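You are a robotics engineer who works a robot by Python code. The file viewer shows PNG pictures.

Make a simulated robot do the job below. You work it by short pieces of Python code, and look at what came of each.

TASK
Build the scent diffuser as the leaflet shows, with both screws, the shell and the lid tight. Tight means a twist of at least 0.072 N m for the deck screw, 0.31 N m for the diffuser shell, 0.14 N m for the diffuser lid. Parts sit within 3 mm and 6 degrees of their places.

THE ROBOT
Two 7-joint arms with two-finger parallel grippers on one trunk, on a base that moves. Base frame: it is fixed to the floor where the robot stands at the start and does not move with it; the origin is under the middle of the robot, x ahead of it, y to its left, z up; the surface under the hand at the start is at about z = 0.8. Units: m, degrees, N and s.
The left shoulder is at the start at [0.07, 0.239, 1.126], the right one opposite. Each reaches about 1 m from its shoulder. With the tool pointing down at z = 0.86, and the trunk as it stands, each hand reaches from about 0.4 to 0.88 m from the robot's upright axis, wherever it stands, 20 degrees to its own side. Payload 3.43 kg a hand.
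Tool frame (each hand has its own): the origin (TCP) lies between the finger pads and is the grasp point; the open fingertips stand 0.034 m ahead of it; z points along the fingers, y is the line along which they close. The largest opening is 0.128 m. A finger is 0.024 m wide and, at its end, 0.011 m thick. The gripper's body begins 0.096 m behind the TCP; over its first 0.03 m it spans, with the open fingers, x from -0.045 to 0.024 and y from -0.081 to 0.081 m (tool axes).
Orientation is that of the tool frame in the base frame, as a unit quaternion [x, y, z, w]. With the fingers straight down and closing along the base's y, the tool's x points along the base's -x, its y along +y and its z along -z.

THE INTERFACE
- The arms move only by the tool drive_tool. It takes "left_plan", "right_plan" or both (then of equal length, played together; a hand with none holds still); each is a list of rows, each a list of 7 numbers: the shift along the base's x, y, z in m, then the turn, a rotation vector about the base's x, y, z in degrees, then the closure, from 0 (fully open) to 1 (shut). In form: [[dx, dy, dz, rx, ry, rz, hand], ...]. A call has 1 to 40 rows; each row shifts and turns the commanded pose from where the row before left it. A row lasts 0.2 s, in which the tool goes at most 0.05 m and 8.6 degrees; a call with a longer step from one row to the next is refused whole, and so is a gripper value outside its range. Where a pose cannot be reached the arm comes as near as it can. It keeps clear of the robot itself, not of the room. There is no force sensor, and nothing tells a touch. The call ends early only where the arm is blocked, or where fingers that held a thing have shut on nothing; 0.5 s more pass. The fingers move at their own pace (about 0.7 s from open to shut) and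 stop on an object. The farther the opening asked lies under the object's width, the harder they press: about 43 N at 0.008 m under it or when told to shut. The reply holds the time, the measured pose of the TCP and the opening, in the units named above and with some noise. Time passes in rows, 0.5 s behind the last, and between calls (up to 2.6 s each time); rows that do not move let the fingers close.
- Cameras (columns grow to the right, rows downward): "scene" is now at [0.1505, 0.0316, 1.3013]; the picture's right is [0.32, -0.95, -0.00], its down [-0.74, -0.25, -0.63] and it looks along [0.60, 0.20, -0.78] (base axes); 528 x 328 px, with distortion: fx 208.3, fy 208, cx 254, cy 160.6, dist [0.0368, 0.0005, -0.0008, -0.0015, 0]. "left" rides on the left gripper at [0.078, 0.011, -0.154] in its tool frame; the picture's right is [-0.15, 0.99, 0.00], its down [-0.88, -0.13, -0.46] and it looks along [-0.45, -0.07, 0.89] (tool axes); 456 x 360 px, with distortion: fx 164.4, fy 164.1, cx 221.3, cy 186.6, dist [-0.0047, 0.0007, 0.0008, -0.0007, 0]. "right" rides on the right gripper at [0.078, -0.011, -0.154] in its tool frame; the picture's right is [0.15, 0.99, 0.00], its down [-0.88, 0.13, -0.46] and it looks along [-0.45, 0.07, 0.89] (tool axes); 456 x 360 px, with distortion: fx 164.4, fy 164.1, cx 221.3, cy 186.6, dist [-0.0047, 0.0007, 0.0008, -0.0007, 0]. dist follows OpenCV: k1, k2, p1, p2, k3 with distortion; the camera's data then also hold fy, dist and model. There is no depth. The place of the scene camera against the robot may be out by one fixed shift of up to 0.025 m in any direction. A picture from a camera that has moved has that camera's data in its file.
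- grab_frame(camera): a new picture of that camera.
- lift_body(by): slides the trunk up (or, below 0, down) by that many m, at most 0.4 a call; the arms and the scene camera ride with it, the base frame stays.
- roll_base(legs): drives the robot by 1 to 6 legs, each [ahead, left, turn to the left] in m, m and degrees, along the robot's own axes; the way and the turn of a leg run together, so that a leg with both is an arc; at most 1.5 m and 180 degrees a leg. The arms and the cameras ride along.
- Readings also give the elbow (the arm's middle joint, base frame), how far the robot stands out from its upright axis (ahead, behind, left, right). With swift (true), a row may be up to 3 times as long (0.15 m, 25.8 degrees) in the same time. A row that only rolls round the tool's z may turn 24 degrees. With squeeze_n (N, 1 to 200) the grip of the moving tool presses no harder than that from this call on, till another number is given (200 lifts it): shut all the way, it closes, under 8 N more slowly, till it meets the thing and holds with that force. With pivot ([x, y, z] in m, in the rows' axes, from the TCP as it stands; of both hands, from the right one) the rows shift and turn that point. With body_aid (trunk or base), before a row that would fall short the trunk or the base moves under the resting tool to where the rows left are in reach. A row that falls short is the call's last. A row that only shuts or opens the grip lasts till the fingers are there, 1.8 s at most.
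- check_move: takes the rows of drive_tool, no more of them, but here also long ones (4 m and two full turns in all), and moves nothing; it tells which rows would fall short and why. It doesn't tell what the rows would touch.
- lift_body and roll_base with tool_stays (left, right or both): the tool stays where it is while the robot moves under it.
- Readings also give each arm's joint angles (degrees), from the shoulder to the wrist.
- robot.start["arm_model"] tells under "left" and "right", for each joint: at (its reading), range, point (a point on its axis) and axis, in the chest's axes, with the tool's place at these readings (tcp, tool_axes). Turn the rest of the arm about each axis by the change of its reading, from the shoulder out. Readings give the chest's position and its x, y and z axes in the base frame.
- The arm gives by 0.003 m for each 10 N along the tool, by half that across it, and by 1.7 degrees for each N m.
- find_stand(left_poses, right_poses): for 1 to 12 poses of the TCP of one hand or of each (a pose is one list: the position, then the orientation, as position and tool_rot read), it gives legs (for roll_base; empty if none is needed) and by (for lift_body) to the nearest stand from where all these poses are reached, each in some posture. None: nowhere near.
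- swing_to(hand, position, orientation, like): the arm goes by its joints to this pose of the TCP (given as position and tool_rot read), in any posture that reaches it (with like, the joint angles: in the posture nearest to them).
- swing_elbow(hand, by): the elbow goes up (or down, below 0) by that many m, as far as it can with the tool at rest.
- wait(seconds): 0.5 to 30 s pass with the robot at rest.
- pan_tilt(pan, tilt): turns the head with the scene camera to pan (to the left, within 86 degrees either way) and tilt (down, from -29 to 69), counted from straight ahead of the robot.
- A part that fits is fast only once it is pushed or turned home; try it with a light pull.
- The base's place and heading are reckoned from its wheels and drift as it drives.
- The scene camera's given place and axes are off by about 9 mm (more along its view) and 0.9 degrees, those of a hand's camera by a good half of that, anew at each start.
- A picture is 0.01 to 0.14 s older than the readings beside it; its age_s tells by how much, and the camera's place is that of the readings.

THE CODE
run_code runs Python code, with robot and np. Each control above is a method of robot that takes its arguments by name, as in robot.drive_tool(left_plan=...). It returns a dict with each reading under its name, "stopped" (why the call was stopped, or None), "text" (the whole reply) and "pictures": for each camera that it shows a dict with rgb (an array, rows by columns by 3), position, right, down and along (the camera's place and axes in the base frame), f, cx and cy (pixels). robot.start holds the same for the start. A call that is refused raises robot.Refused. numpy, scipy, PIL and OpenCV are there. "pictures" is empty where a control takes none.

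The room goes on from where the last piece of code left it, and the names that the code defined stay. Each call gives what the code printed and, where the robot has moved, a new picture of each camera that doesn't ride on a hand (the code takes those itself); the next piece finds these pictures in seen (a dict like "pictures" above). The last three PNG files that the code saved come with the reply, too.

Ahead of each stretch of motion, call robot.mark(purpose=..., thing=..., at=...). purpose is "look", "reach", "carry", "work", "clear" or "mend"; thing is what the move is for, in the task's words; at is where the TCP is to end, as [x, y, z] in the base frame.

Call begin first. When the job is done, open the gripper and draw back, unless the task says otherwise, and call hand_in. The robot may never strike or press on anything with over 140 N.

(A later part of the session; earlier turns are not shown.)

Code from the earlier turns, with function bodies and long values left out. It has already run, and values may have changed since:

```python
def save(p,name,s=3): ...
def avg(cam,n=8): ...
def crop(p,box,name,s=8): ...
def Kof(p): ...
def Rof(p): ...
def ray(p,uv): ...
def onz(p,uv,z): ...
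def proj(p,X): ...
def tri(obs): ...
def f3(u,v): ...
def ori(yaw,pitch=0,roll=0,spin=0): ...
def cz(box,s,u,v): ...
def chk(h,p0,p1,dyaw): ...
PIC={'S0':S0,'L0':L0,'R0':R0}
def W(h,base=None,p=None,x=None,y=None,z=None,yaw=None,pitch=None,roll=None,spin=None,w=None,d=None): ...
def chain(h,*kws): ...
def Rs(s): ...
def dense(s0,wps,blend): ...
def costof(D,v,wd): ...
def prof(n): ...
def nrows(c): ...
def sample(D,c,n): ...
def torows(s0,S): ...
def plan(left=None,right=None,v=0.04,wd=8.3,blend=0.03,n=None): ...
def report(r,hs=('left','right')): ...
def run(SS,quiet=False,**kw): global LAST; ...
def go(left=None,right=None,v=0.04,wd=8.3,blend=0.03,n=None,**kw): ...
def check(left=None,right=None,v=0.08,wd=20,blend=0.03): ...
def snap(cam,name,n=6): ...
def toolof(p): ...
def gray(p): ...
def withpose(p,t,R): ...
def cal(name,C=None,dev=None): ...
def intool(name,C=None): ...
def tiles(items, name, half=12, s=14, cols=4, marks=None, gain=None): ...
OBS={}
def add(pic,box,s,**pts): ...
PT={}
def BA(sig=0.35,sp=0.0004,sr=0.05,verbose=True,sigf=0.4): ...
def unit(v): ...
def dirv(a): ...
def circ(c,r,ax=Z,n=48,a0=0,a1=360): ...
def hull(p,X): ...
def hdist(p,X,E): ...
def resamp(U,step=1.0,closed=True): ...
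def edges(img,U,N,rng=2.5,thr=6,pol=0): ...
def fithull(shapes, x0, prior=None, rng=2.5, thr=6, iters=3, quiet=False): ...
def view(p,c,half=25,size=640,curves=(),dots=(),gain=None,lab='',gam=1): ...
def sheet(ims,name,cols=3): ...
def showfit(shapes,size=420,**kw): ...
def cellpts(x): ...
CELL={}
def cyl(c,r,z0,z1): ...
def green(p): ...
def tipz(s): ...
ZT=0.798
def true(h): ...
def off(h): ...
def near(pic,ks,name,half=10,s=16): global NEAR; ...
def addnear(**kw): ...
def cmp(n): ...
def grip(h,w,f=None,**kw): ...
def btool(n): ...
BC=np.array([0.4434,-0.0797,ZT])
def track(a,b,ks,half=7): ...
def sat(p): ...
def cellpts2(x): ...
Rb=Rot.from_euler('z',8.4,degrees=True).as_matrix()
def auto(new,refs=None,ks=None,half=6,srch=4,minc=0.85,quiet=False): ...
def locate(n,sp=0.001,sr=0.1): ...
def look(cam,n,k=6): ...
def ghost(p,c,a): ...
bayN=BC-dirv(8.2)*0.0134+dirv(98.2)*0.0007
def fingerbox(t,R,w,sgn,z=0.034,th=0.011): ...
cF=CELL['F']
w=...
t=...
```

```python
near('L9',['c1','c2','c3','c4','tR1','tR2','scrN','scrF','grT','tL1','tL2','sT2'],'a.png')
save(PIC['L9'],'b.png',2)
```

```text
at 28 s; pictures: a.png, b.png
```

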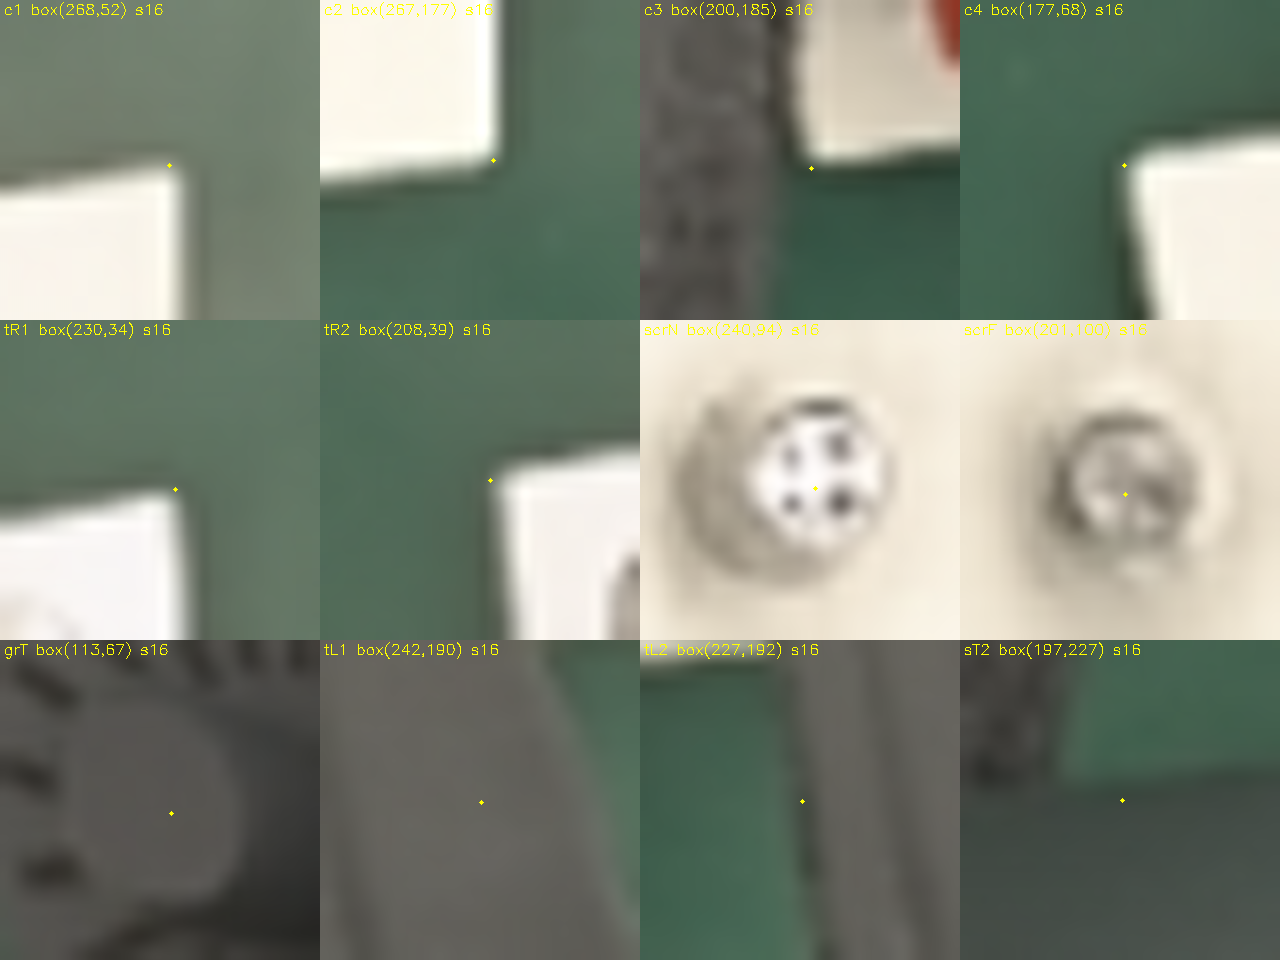

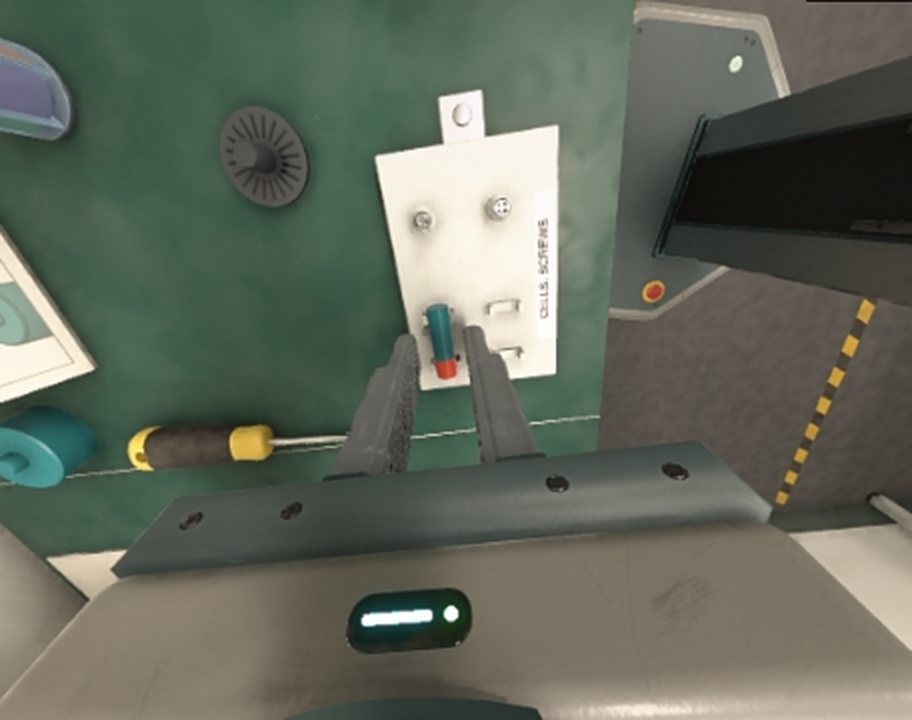

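```python
addnear(c1=(183,160),c2=(497,163),c3=(809,166),c4=(1124,155),tR1=(177,490),tR2=(493,468),scrN=(818,476),scrF=(1130,484),grT=(150,801))
KEEP=set(['L0','L1','L2','L4','L5','L9','R0','R1','R2','R3','R4','R5','S0','S1'])
def BAk(**kw):
    global OBS
    full=OBS; OBS={k:{p:u for p,u in v.items() if p in KEEP} for k,v in full.items()}
    try: BA(sp=0.001,sr=0.08,verbose=False,**kw)
    finally: OBS=full
BAk(); 
for n in ('L0','L1','L2','L4','L5','L9'): cmp(n)
sh=[dict(p=cal(n),f=cellpts) for n in ('L0','L1','L2','L9','R1','R2','R3')]
CELL['F']=cF=fithull(sh,CELL['F'],[.01,.01,.01,5,.002,.005],thr=12,rng=1.5)
t,R=btool('L9'); print('cell in tool',(cF[:3]-t)@R, cF[:3]-t)
print(PT['scrN'],PT['scrF'],PT['pL'],PT['pR'])
```

```text
left [2.3 0.4 0.7] [-0.   -0.08 -0.29] +- [0.4 0.6 0.6] [0.13 0.1  0.1 ]
right [1.6 2.  2.1] [-0.29 -0.28  0.23] +- [0.3 0.4 0.5] [0.08 0.07 0.1 ]
scene [ 0.3  8.3 -4.4] [-0.27 -0.22 -0.63] +- [2.7 3.2 1.5] [0.3  0.23 0.13]
L0 rms 0.24 [-1.3 -0.3  0.1] [-0.02  0.08 -0.05] []
L1 rms 0.20 [0.5 0.3 0.2] [-0.03 -0.03  0.06] []
L2 rms 0.19 [0.3 0.3 0. ] [ 0.01 -0.    0.04] []
L4 rms 0.08 [ 0.7  0.2 -0.9] [-0.   -0.02 -0.01] []
L5 rms 0.13 [-1.1  1.5 -1.3] [ 0.03  0.03 -0.06] []
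L9 rms 0.19 [ 1.8 -1.4 -0. ] [-0.03 -0.03  0.02] []
R0 rms 0.19 [-0.5  0.6  0.5] [ 0.05 -0.    0.  ] []
R1 rms 0.22 [-0.4  0.5 -0.3] [-0.    0.01  0.01] []
R2 rms 0.22 [ 0.4 -0.1  0.5] [-0.01  0.01 -0.01] []
R3 rms 0.15 [-0.3 -1.4  0.5] [ 0.05 -0.01  0.02] []
R4 rms 0.17 [-0.  -0.2  0.2] [-0.04 -0.02  0.01] []
R5 rms 0.16 [ 0.3 -0.1  0.2] [-0.    0.02 -0.02] []
S0 rms 0.22 [-0.2  0.2  0.1] [ 0.03  0.   -0.02] []
S1 rms 0.16 [ 0.1 -0.2 -0.1] [-0.03  0.    0.03] []
finger [(-0.1, 0.0), (-0.1, -0.0), (0.0, 1.7), (0.2, 0.7), (-0.1, 0.3), (0.4, 0.5), (-0.0, 0.3), (0.1, 0.2), (0.2, -0.1), (-0.6, -0.1), (-0.1, 0.2), (0.2, 0.1), (0.3, -0.2), (-0.3, -0.2), (-0.2, 0.5)] -0.05820706802410598
L0 BA-cmd [-1.3 -0.5  0.1] cam-cmd [0.2 0.  0.1] read-cmd [ 0.   0.8 -0.9]
L1 BA-cmd [-1.4 -0.4  1.3] cam-cmd [-2.  -0.7  1. ] read-cmd [ 0.3 -0.7 -0.4]
L2 BA-cmd [-2.1 -0.4  2.6] cam-cmd [-2.4 -0.8  2.6] read-cmd [-1.5 -1.1  1.1]
L4 BA-cmd [-2.1 -1.3 -0.1] cam-cmd [-2.9 -1.5  0.9] read-cmd [-2.  -2.2 -1.1]
L5 BA-cmd [-2.4 -2.2  3.9] cam-cmd [-1.1 -3.8  5.2] read-cmd [-1.7 -2.7  4.1]
L9 BA-cmd [-1.5 -2.   1.4] cam-cmd [-3.3 -0.5  1.5] read-cmd [-1.5 -0.1  1.6]
fit [  0.4086   0.1447   0.819  102.9194   0.0069   0.048 ] mad px [0.1, 0.11, 0.2, 0.2, 0.1, 0.4, 0.4] [61, 70, 77, 90, 57, 37, 38]
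cell in tool [-0.0018  0.0001  0.0484] [-0.0006  0.0016 -0.0484]
[0.3828 0.0629 0.8238] [0.425  0.0727 0.8233] [ 0.4388 -0.045   0.8277] [ 0.4485 -0.1129  0.8277]
at 28 s; pictures: none, as the robot has not moved
```

```python
S=plan(left=[dict(d=[-0.0005,0.0016,-0.0185],w=0.024)],v=0.012)['left']; S=np.vstack([S,S[-1],W('left',S[-1],w=0)])
run({'left':S},squeeze_n=25)
p=look('left','L10'); t,R=btool('L10'); print('cell in tool',(cF[:3]-t)@R)
assert 0.01<LAST['left_width']<0.016
BC[:2]=(PT['pL']+PT['pR'])[:2]/2
bayF=BC+dirv(8.2)*0.0136+dirv(98.2)*0.0007
robot.mark(purpose='carry',thing='second cell',at=[*bayF[:2],0.846])
r=go(left=[dict(z=0.905),dict(p=[bayF[0]+0.0022-0.0015,bayF[1]+0.0012,0.905],yaw=-82),dict(z=0.869)],v=0.035,blend=0.02)
p=look('left','L11'); q=look('right','R11')
t,R=btool('L11'); c=t+R@[0.000,0,0.0295]; print('cell-bay',c-bayF,c)
sheet([view(p,(224,165),35,700,gain=(5,170),curves=[ghost(p,[*bayF[:2],c[2]],98.2)]),view(q,(230,175),35,700,gain=(5,170),curves=[ghost(q,[*bayF[:2],c[2]],98.2)])],'a.png')
sheet([view(cal(n),(220,175),28,450,gain=(5,170),lab=n) for n in ('L5','L11')],'b.png')
```

```text
left t 29.3 pos [0.41, 0.1464, 0.8465] err mm [-0.3 -0.3 -1. ] deg [0.04 0.41 0.02] w 0.013 j [79.5, 39.1, -86.2, 136.7, 82.6, -94.0, -160.0]
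L10 tool [0.408  0.1452 0.8492] vs cmd mm [-2.3 -1.5  1.7] [0.1  0.35 0.09]
L10 n 7 med err 0.20 []
L10 BA-cmd [-1.1 -2.2  0.7] cam-cmd [-2.3 -1.5  1.7] read-cmd [-0.3 -0.3 -1. ]
   tcp [0.4092 0.1445 0.8482] rot err [0.09 0.34 0.08]
cell in tool [-0.0003  0.0003  0.0292]
left t 34.8 pos [0.4564, -0.0756, 0.8707] err mm [-1.3 -0.5  1.7] deg [-0.15 -0.17 -0.13] w 0.013 j [85.1, 7.2, -87.3, 110.7, 85.9, -93.5, 20.9]
L11 tool [ 0.4564 -0.0752  0.8711] vs cmd mm [-1.3 -0.   2.1] [-0.07 -0.08 -0.2 ]
L11 n 8 med err 0.17 []
L11 BA-cmd [-1.  -0.   0.6] cam-cmd [-1.3 -0.   2.1] read-cmd [-1.3 -0.5  1.7]
   tcp [ 0.4566 -0.0752  0.8696] rot err [-0.08 -0.1  -0.22]
R11 tool [ 0.4387 -0.1016  0.8248] vs cmd mm [-3.8  0.1  1.3] [ 0.25  0.07 -0.08]
R11 n 15 med err 0.36 []
R11 BA-cmd [-2.9 -1.   1. ] cam-cmd [-3.8  0.1  1.3] read-cmd [-4.  -0.3  1.9]
   tcp [ 0.4397 -0.1027  0.8246] rot err [ 0.17  0.13 -0.1 ]
cell-bay [-0.0003  0.0011  0.0421] [ 0.4567 -0.0752  0.8401]
at 35 s; pictures: scene, a.png, b.png
```

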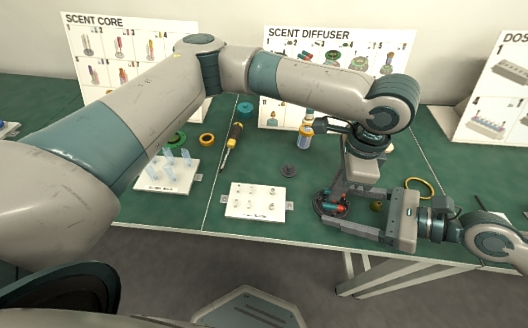

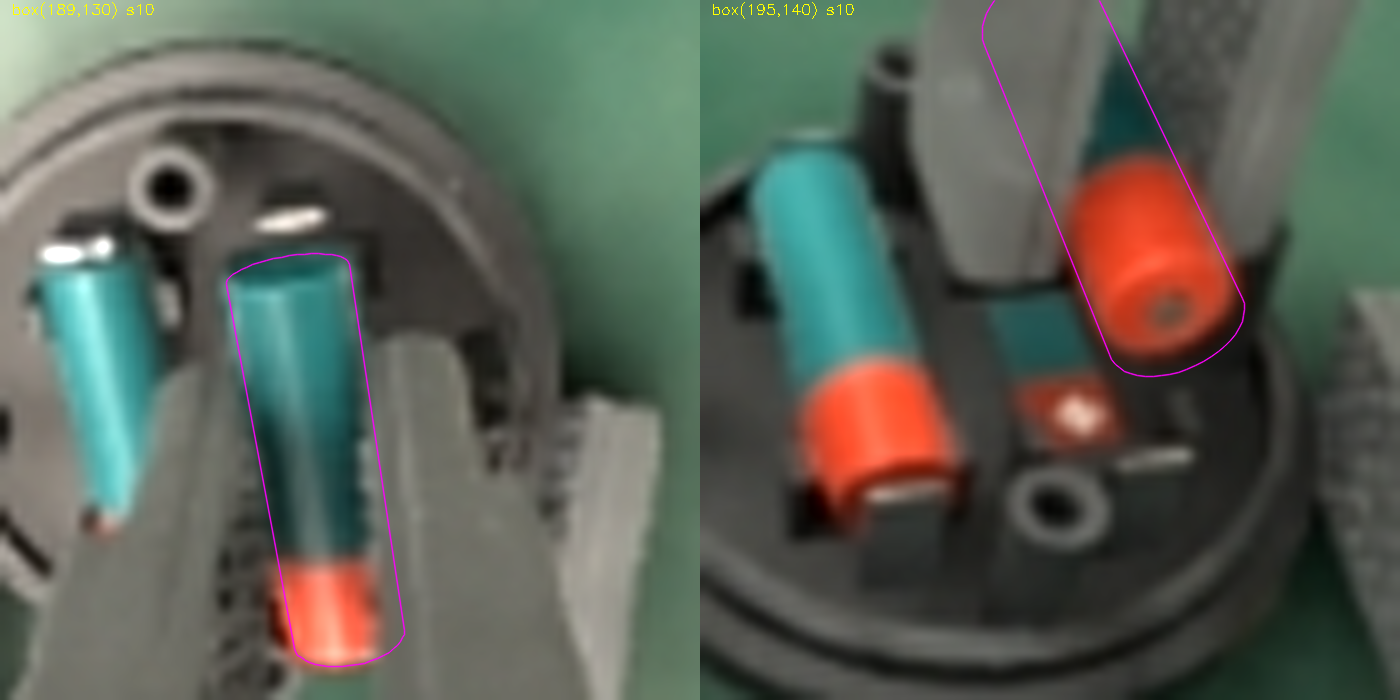

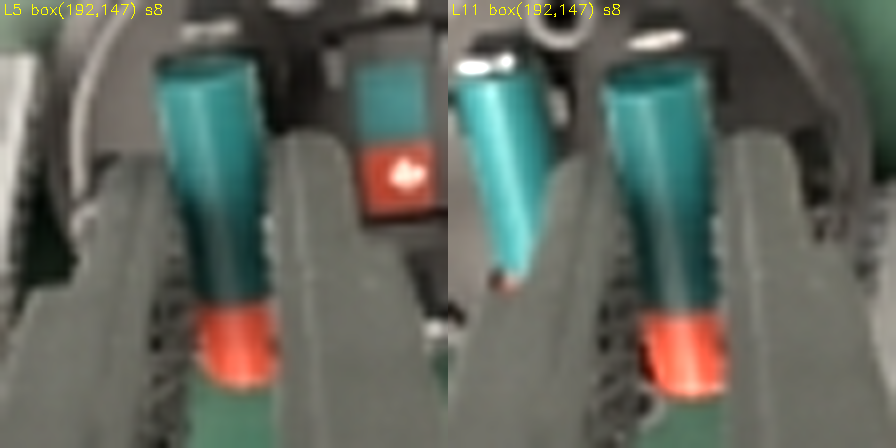

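```python
def rows(h,*kws,**kw): return run({h:np.array(chain(h,*kws))},**kw)
def mm(x,y,z,**k): return dict(d=np.array([x,y,z])/1000,**k)
r=rows('left',mm(-1.4,-1.4,-1),mm(0,0,-3),mm(0,0,-4),mm(0,0,-3),mm(0,0,-1))
p=look('left','L12'); q=look('right','R12')
t,R=btool('L12'); c=t+R@[0.000,0,0.029]; print('cell-bay',c-bayF,c)
sheet([view(p,(224,165),35,700,gain=(5,170),curves=[ghost(p,[*bayF[:2],c[2]],98.2)]),view(q,(230,175),35,700,gain=(5,170),curves=[ghost(q,[*bayF[:2],c[2]],98.2)])],'a.png')
```

```text
left t 36.4 pos [0.4552, -0.0775, 0.8553] err mm [-1.1 -1.  -1.7] deg [-0.24 -0.1  -0.3 ] w 0.013 j [84.0, 7.1, -88.3, 110.6, 84.5, -92.8, 21.0]
L12 tool [ 0.4546 -0.0784  0.8587] vs cmd mm [-1.6 -1.9  1.7] [-0.28 -0.06 -0.28]
L12 n 8 med err 0.23 []
L12 BA-cmd [-1.3 -0.2 -0.2] cam-cmd [-1.6 -1.9  1.7] read-cmd [-1.1 -1.  -1.7]
   tcp [ 0.4549 -0.0768  0.8568] rot err [-0.24 -0.06 -0.27]
R12 tool [ 0.4387 -0.1015  0.8249] vs cmd mm [-3.8  0.1  1.3] [ 0.26  0.07 -0.09]
R12 n 13 med err 0.34 [('c4', np.float64(3.2))]
R12 BA-cmd [-2.8 -1.   1.1] cam-cmd [-3.8  0.1  1.3] read-cmd [-4.  -0.3  1.9]
   tcp [ 0.4397 -0.1027  0.8247] rot err [ 0.16  0.11 -0.09]
cell-bay [-0.002  -0.0006  0.0298] [ 0.455  -0.0769  0.8278]
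at 36 s; pictures: scene, a.png
```

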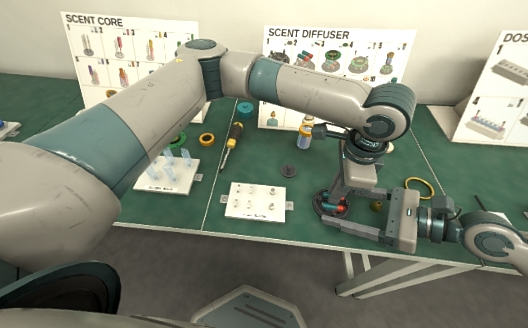

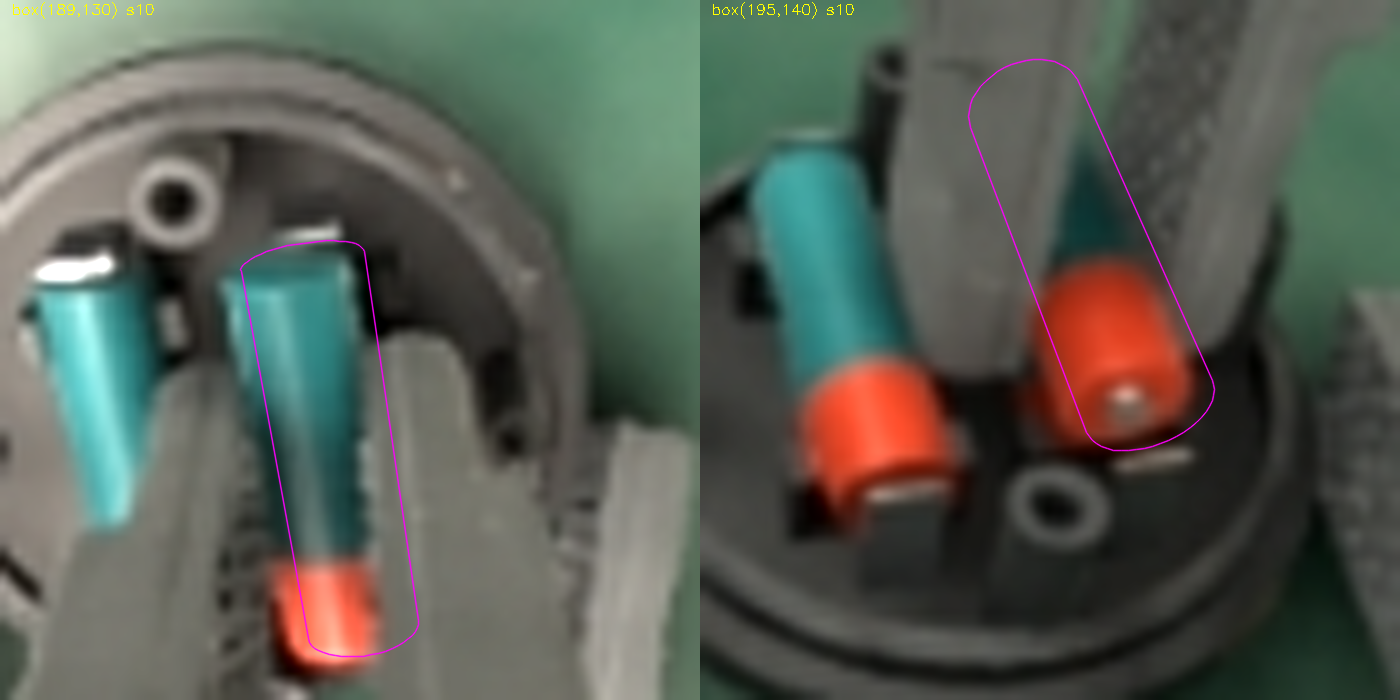

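```python
robot.mark(purpose='work',thing='second cell',at=[*bayF[:2],0.845])
r=rows('left',mm(1.0,0.3,-1.5,yaw=-81.7),mm(0.7,0,-3),mm(0,0,-4),mm(0,0,-4),mm(0,0,-3.5),mm(0,0,-2),mm(0,0,0))
p=look('left','L13'); q=look('right','R13')
t,R=btool('L13'); c=t+R@[0.000,0,0.029]; print('cell-bay',c-bayF,c)
sheet([view(p,(224,165),35,700,gain=(5,170),curves=[ghost(p,[*bayF[:2],c[2]],98.2)]),view(q,(230,175),35,700,gain=(5,170),curves=[ghost(q,[*bayF[:2],0.817],98.2),ghost(q,[*bayN[:2],0.817],98.2)])],'a.png')
```

```text
left t 37.8 pos [0.457, -0.078, 0.8449] err mm [-1.  -1.8  5.9] deg [-0.14 -0.33 -0.11] w 0.013 j [83.0, 7.1, -89.1, 110.2, 82.9, -92.2, 21.1]
L13 tool [ 0.4569 -0.0775  0.8453] vs cmd mm [-1.1 -1.2  6.3] [-0.18 -0.36  0.03]
L13 n 8 med err 0.15 []
L13 BA-cmd [-1.1 -0.6  5.6] cam-cmd [-1.1 -1.2  6.3] read-cmd [-1.  -1.8  5.9]
   tcp [ 0.4569 -0.0768  0.8446] rot err [-0.17 -0.35 -0.07]
R13 tool [ 0.4387 -0.1016  0.8248] vs cmd mm [-3.8  0.1  1.2] [ 0.25  0.04 -0.09]
R13 n 13 med err 0.30 [('c4', np.float64(1.4))]
R13 BA-cmd [-3.  -0.9  0.9] cam-cmd [-3.8  0.1  1.2] read-cmd [-4.  -0.3  1.9]
   tcp [ 0.4395 -0.1026  0.8245] rot err [ 0.17  0.08 -0.14]
cell-bay [ 0.0001 -0.0006  0.0176] [ 0.4571 -0.0769  0.8156]
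at 38 s; pictures: scene, a.png
```

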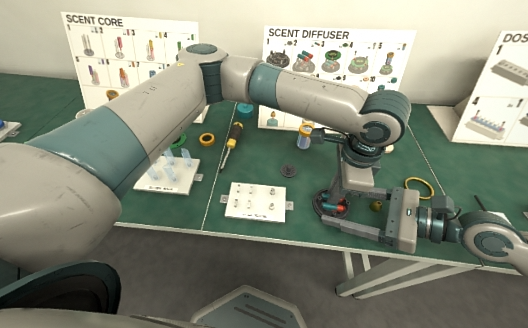

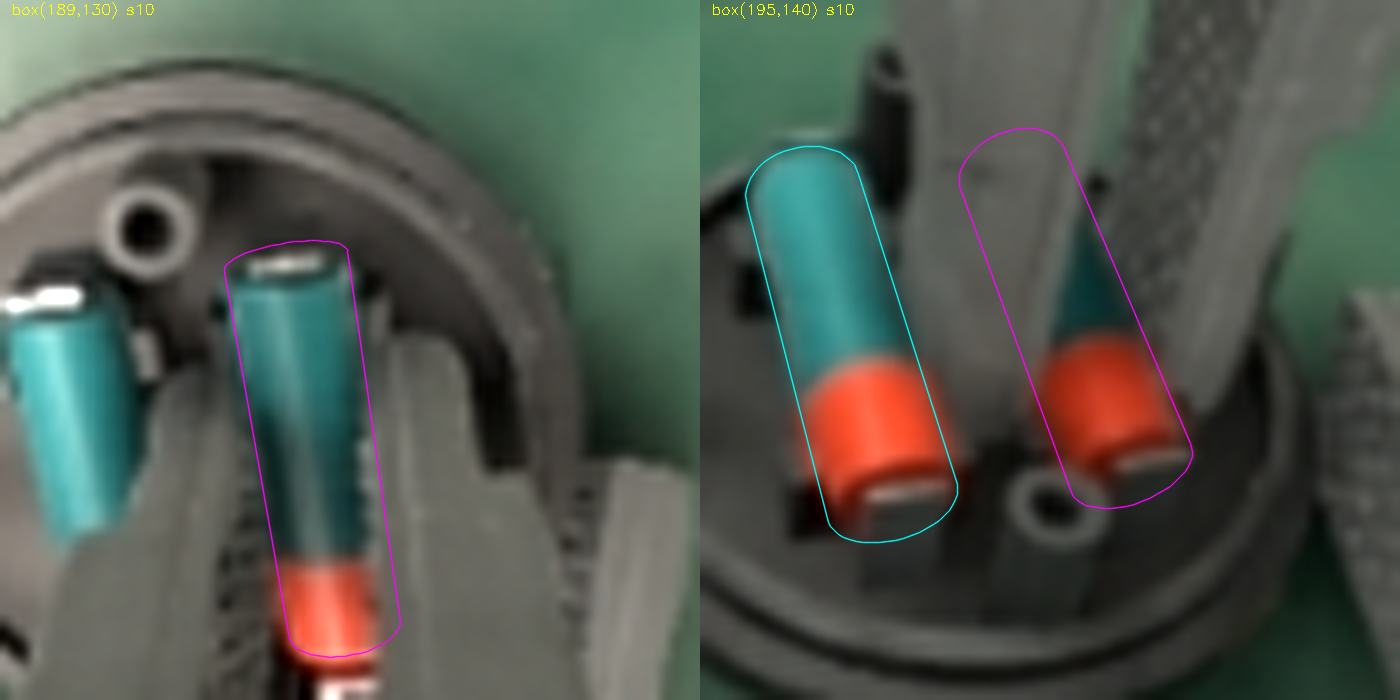

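```python
r=rows('left',mm(0,0,2),mm(0,0,3),mm(0,0,1),mm(0,0,2),mm(0,0,2),squeeze_n=1.5)
snap('right','R14')
sheet([view(cal(n),(230,175),28,450,gain=(5,170),lab=n) for n in ('R13','R14')],'a.png')
sh=[dict(p=cal(n),f=lambda x:cyl(x,x[2],ZT,ZT+0.002),img=green(PIC[n])+PIC[n]['rgb'][...,1],pol=-1,thr=3) for n in ('L0','S0','S1')]
c0=onz(cal('L0'),cz((220,0),6,651,620),0.800); print(c0)
xd=fithull(sh,[*c0[:2],0.039],[.01,.01,.01]); ims=showfit(sh,500,gain=(10,180))
for uv in ((583,565),(587,709),(729,522)):
    X=onz(cal('L0'),cz((220,0),6,*uv),0.800)-[*xd[:2],0]; print(X,np.hypot(*X[:2]),np.degrees(np.arctan2(X[1],X[0])))
for n in ('R2','R3','R1'): p=cal(n); ims.append(view(p,proj(p,[*xd[:2],0.803])[0],20,500,curves=[hull(p,cyl(xd,0.021,0.80,0.812))[0]],gain=(10,180)))
sheet(ims,'b.png')
p=cal('L0'); sheet([view(p,proj(p,[*xd[:2],0.803])[0],26,1000,gain=(10,180),curves=[proj(p,circ([*xd[:2],0.812],0.021))])],'c.png')
```

```text
left t 39.4 pos [0.4565, -0.0765, 0.8481] err mm [-1.5 -0.3 -0.9] deg [ 0.02 -0.32 -0.02] w 0.0141 j [83.4, 7.1, -88.8, 110.5, 83.5, -92.6, 21.4]
R14 tool [ 0.4378 -0.1019  0.8236] vs cmd mm [-4.7 -0.2  0. ] [0.27 0.06 0.02]
[0.5173 0.4389 0.8   ]
fit [0.5175 0.4401 0.0409] mad px [0.1, 0.55, 0.3] [127, 62, 66]
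[-0.0218 -0.0278  0.8   ] 0.03530563522677696 -128.1086619620887
[ 0.0275 -0.0209  0.8   ] 0.0345104512385308 -37.20502996728199
[-0.0282  0.0216  0.8   ] 0.03548499680174462 142.55633574367553
at 39 s; pictures: scene, a.png, b.png, c.png
```

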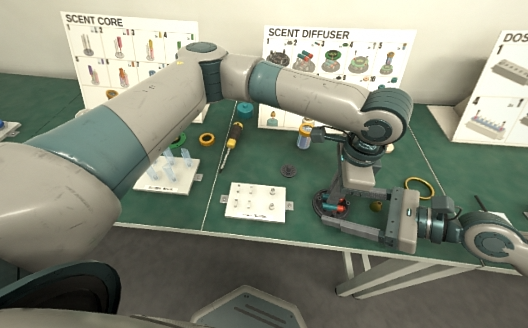

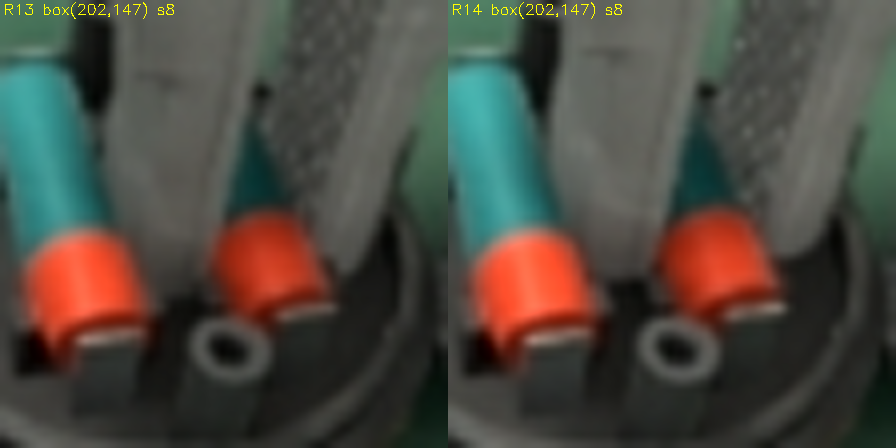

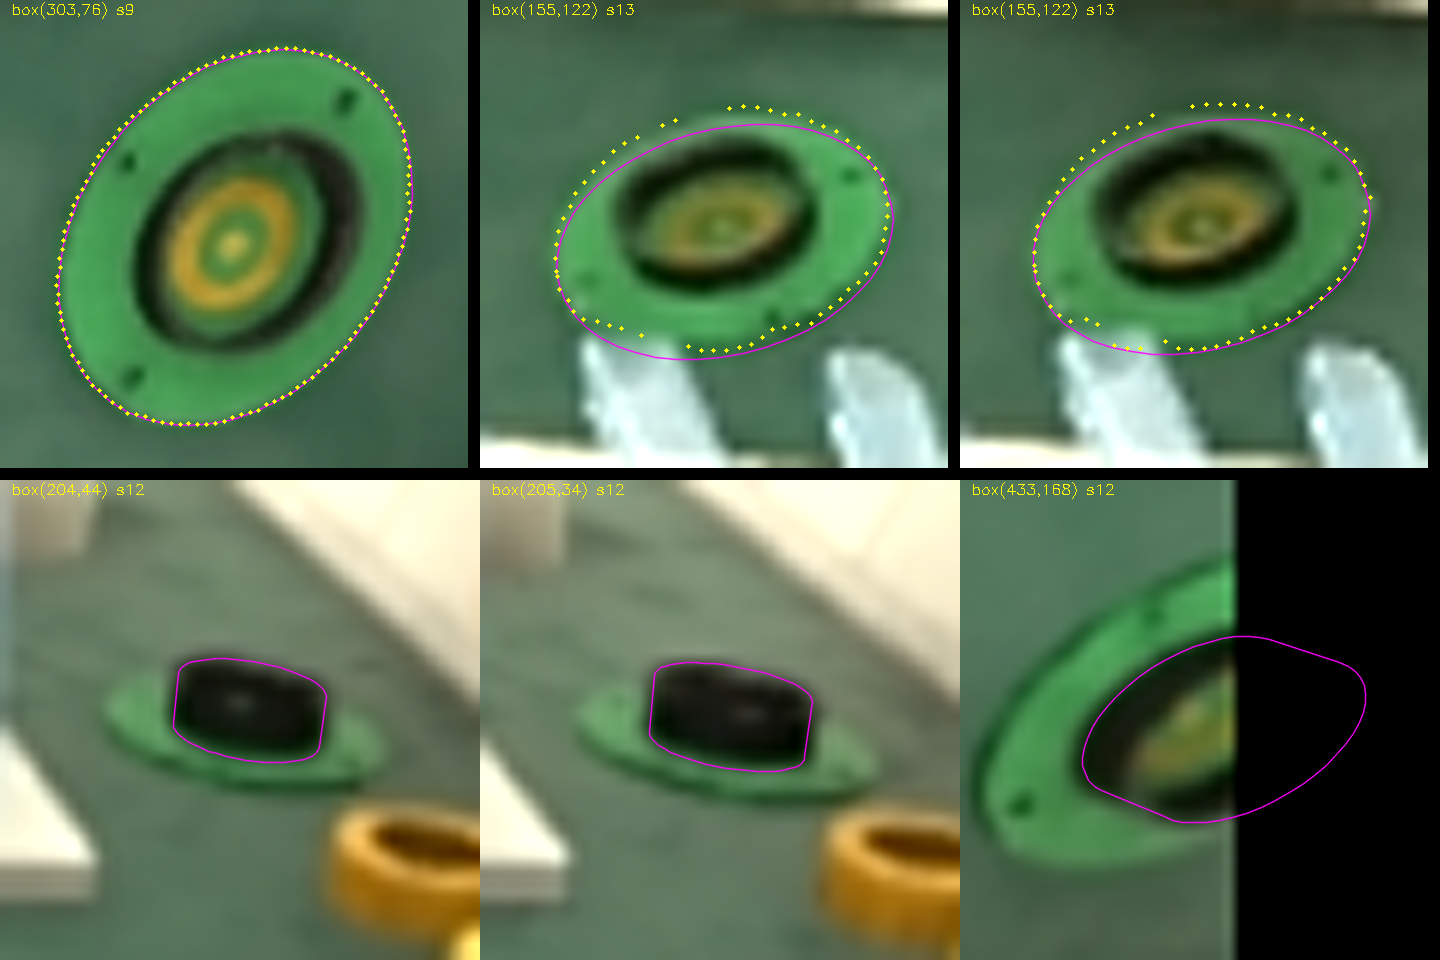

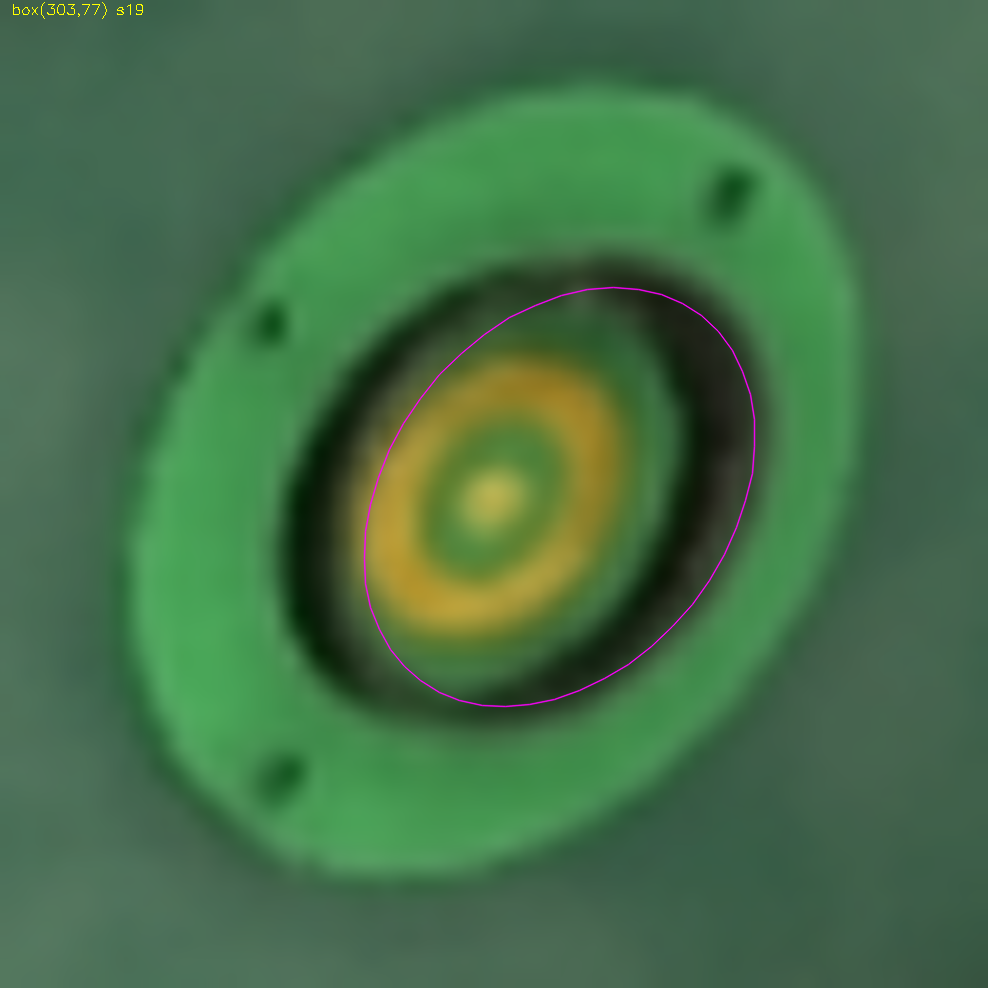

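```python
w=[dict(d=[-0.0005,0,0.002],w=0.017),dict(z=0.92,w=0.017),dict(p=[xd[0]+0.001,xd[1],0.92],yaw=-37.4,w=0.066),dict(z=0.875)]
t=check(left=w)
if 'every row' in t:
    S=plan(left=w,v=0.045,blend=0.025)['left']
    S=np.vstack([W('left',d=[-0.0005,0,0.001],w=0.017),S])
    robot.mark(purpose='reach',thing='deck',at=[xd[0],xd[1],0.838])
    run({'left':S},squeeze_n=25)
    p=look('left','L14',10); q=look('right','R15',10)
    sheet([view(p,proj(p,[*xd[:2],0.803])[0],40,720,gain=(10,200)),view(q,(221,180),45,720,gain=(10,170))],'a.png'); save(p,'b.png')
```

```text
every row is in reach
left t 43.4 pos [0.5165, 0.4401, 0.8752] err mm [-2.   0.   0.2] deg [-0.04  0.25  0.06] w 0.0656 j [81.8, 71.2, -81.9, 112.1, 87.7, -91.3, 3.3]
L14 tool [0.5166 0.4406 0.8754] vs cmd mm [-1.9  0.6  0.4] [ 0.01  0.21 -0.  ]
no landmarks
R15 tool [ 0.4395 -0.1028  0.8239] vs cmd mm [-3.  -1.1  0.3] [-0.    0.11 -0.11]
R15 n 17 med err 0.13 []
R15 BA-cmd [-3.1 -1.2  1.6] cam-cmd [-3.  -1.1  0.3] read-cmd [-2.9 -1.3  2. ]
   tcp [ 0.4394 -0.1029  0.8251] rot err [ 0.01  0.11 -0.1 ]
at 44 s; pictures: scene, a.png, b.png
```

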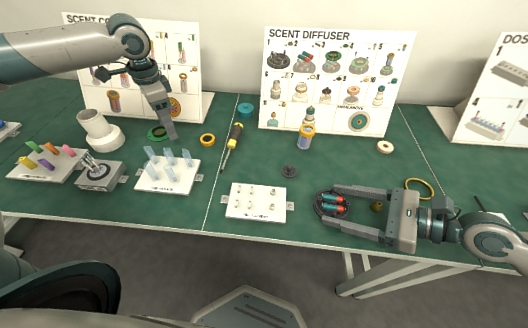

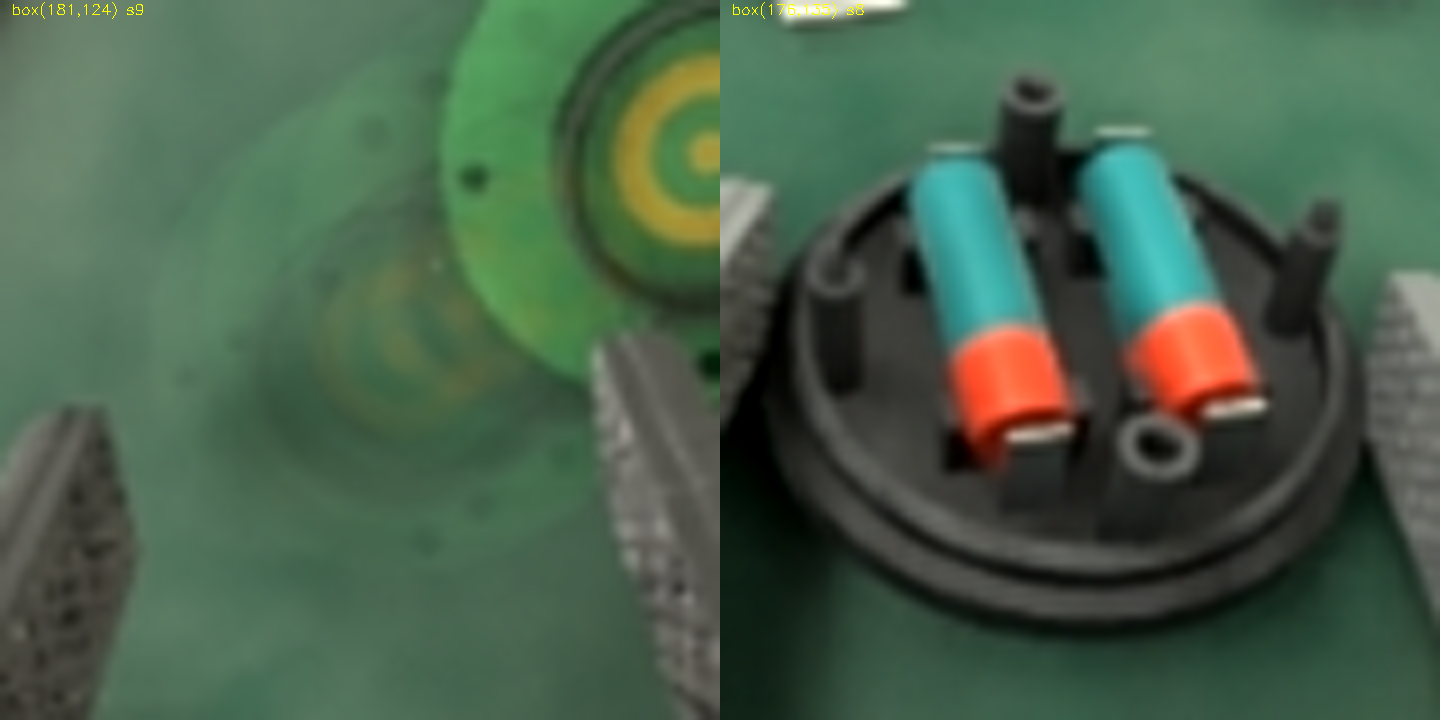

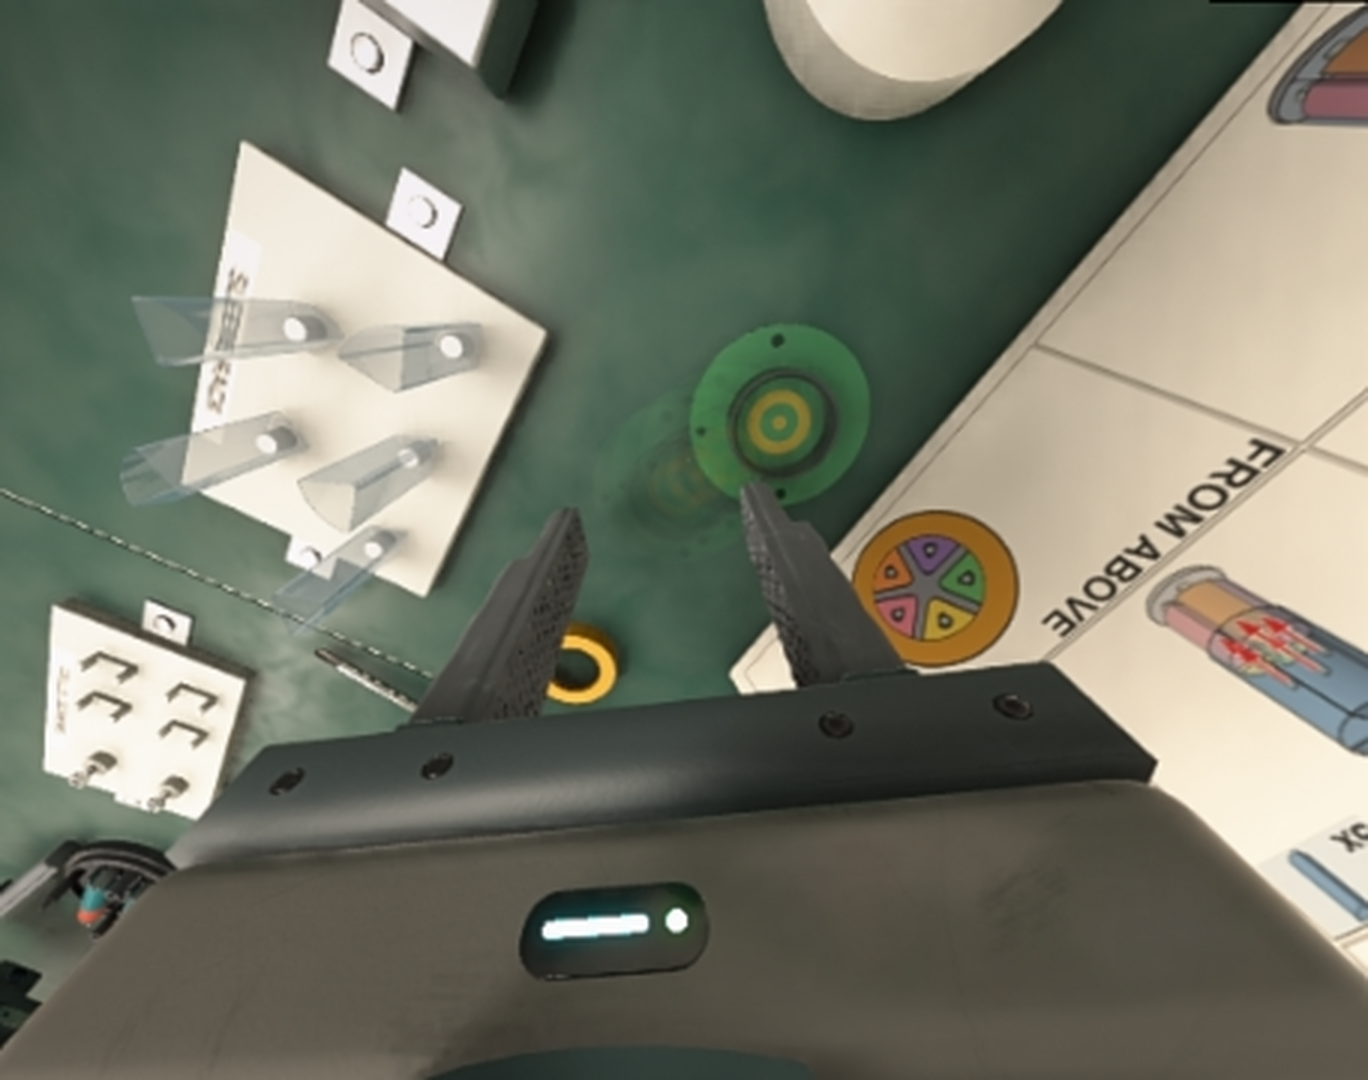

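```python
p=snap('left','L15',10); snap('scene','S2',8); p=cal('L15')
sheet([view(p,(260,140),40,960,gain=(10,200))],'a.png')
ims=[]
for sg in (-1,1):
    for n in ('L0','L4','L6','R0','R2','R15','S0','S2'):
        q=cal(n); c=(BC if n not in ('L0','R0','R2','S0') else BC+[0.001,-0.0008,0])+sg*dirv(8.2)*0.0354
        ims.append(view(q,proj(q,c+[0,0,0.03])[0],10,320,gain=(5,150),dots=[proj(q,[c+[0,0,0.0298],c+[0,0,0.035]])],lab=n))
sheet(ims,'b.png',4)
save(PIC['S2'],'c.png')
```

```text
L15 tool [0.5166 0.4406 0.8754] vs cmd mm [-1.9  0.6  0.4] [ 0.02  0.21 -0.  ]
at 44 s; pictures: a.png, b.png, c.png
```

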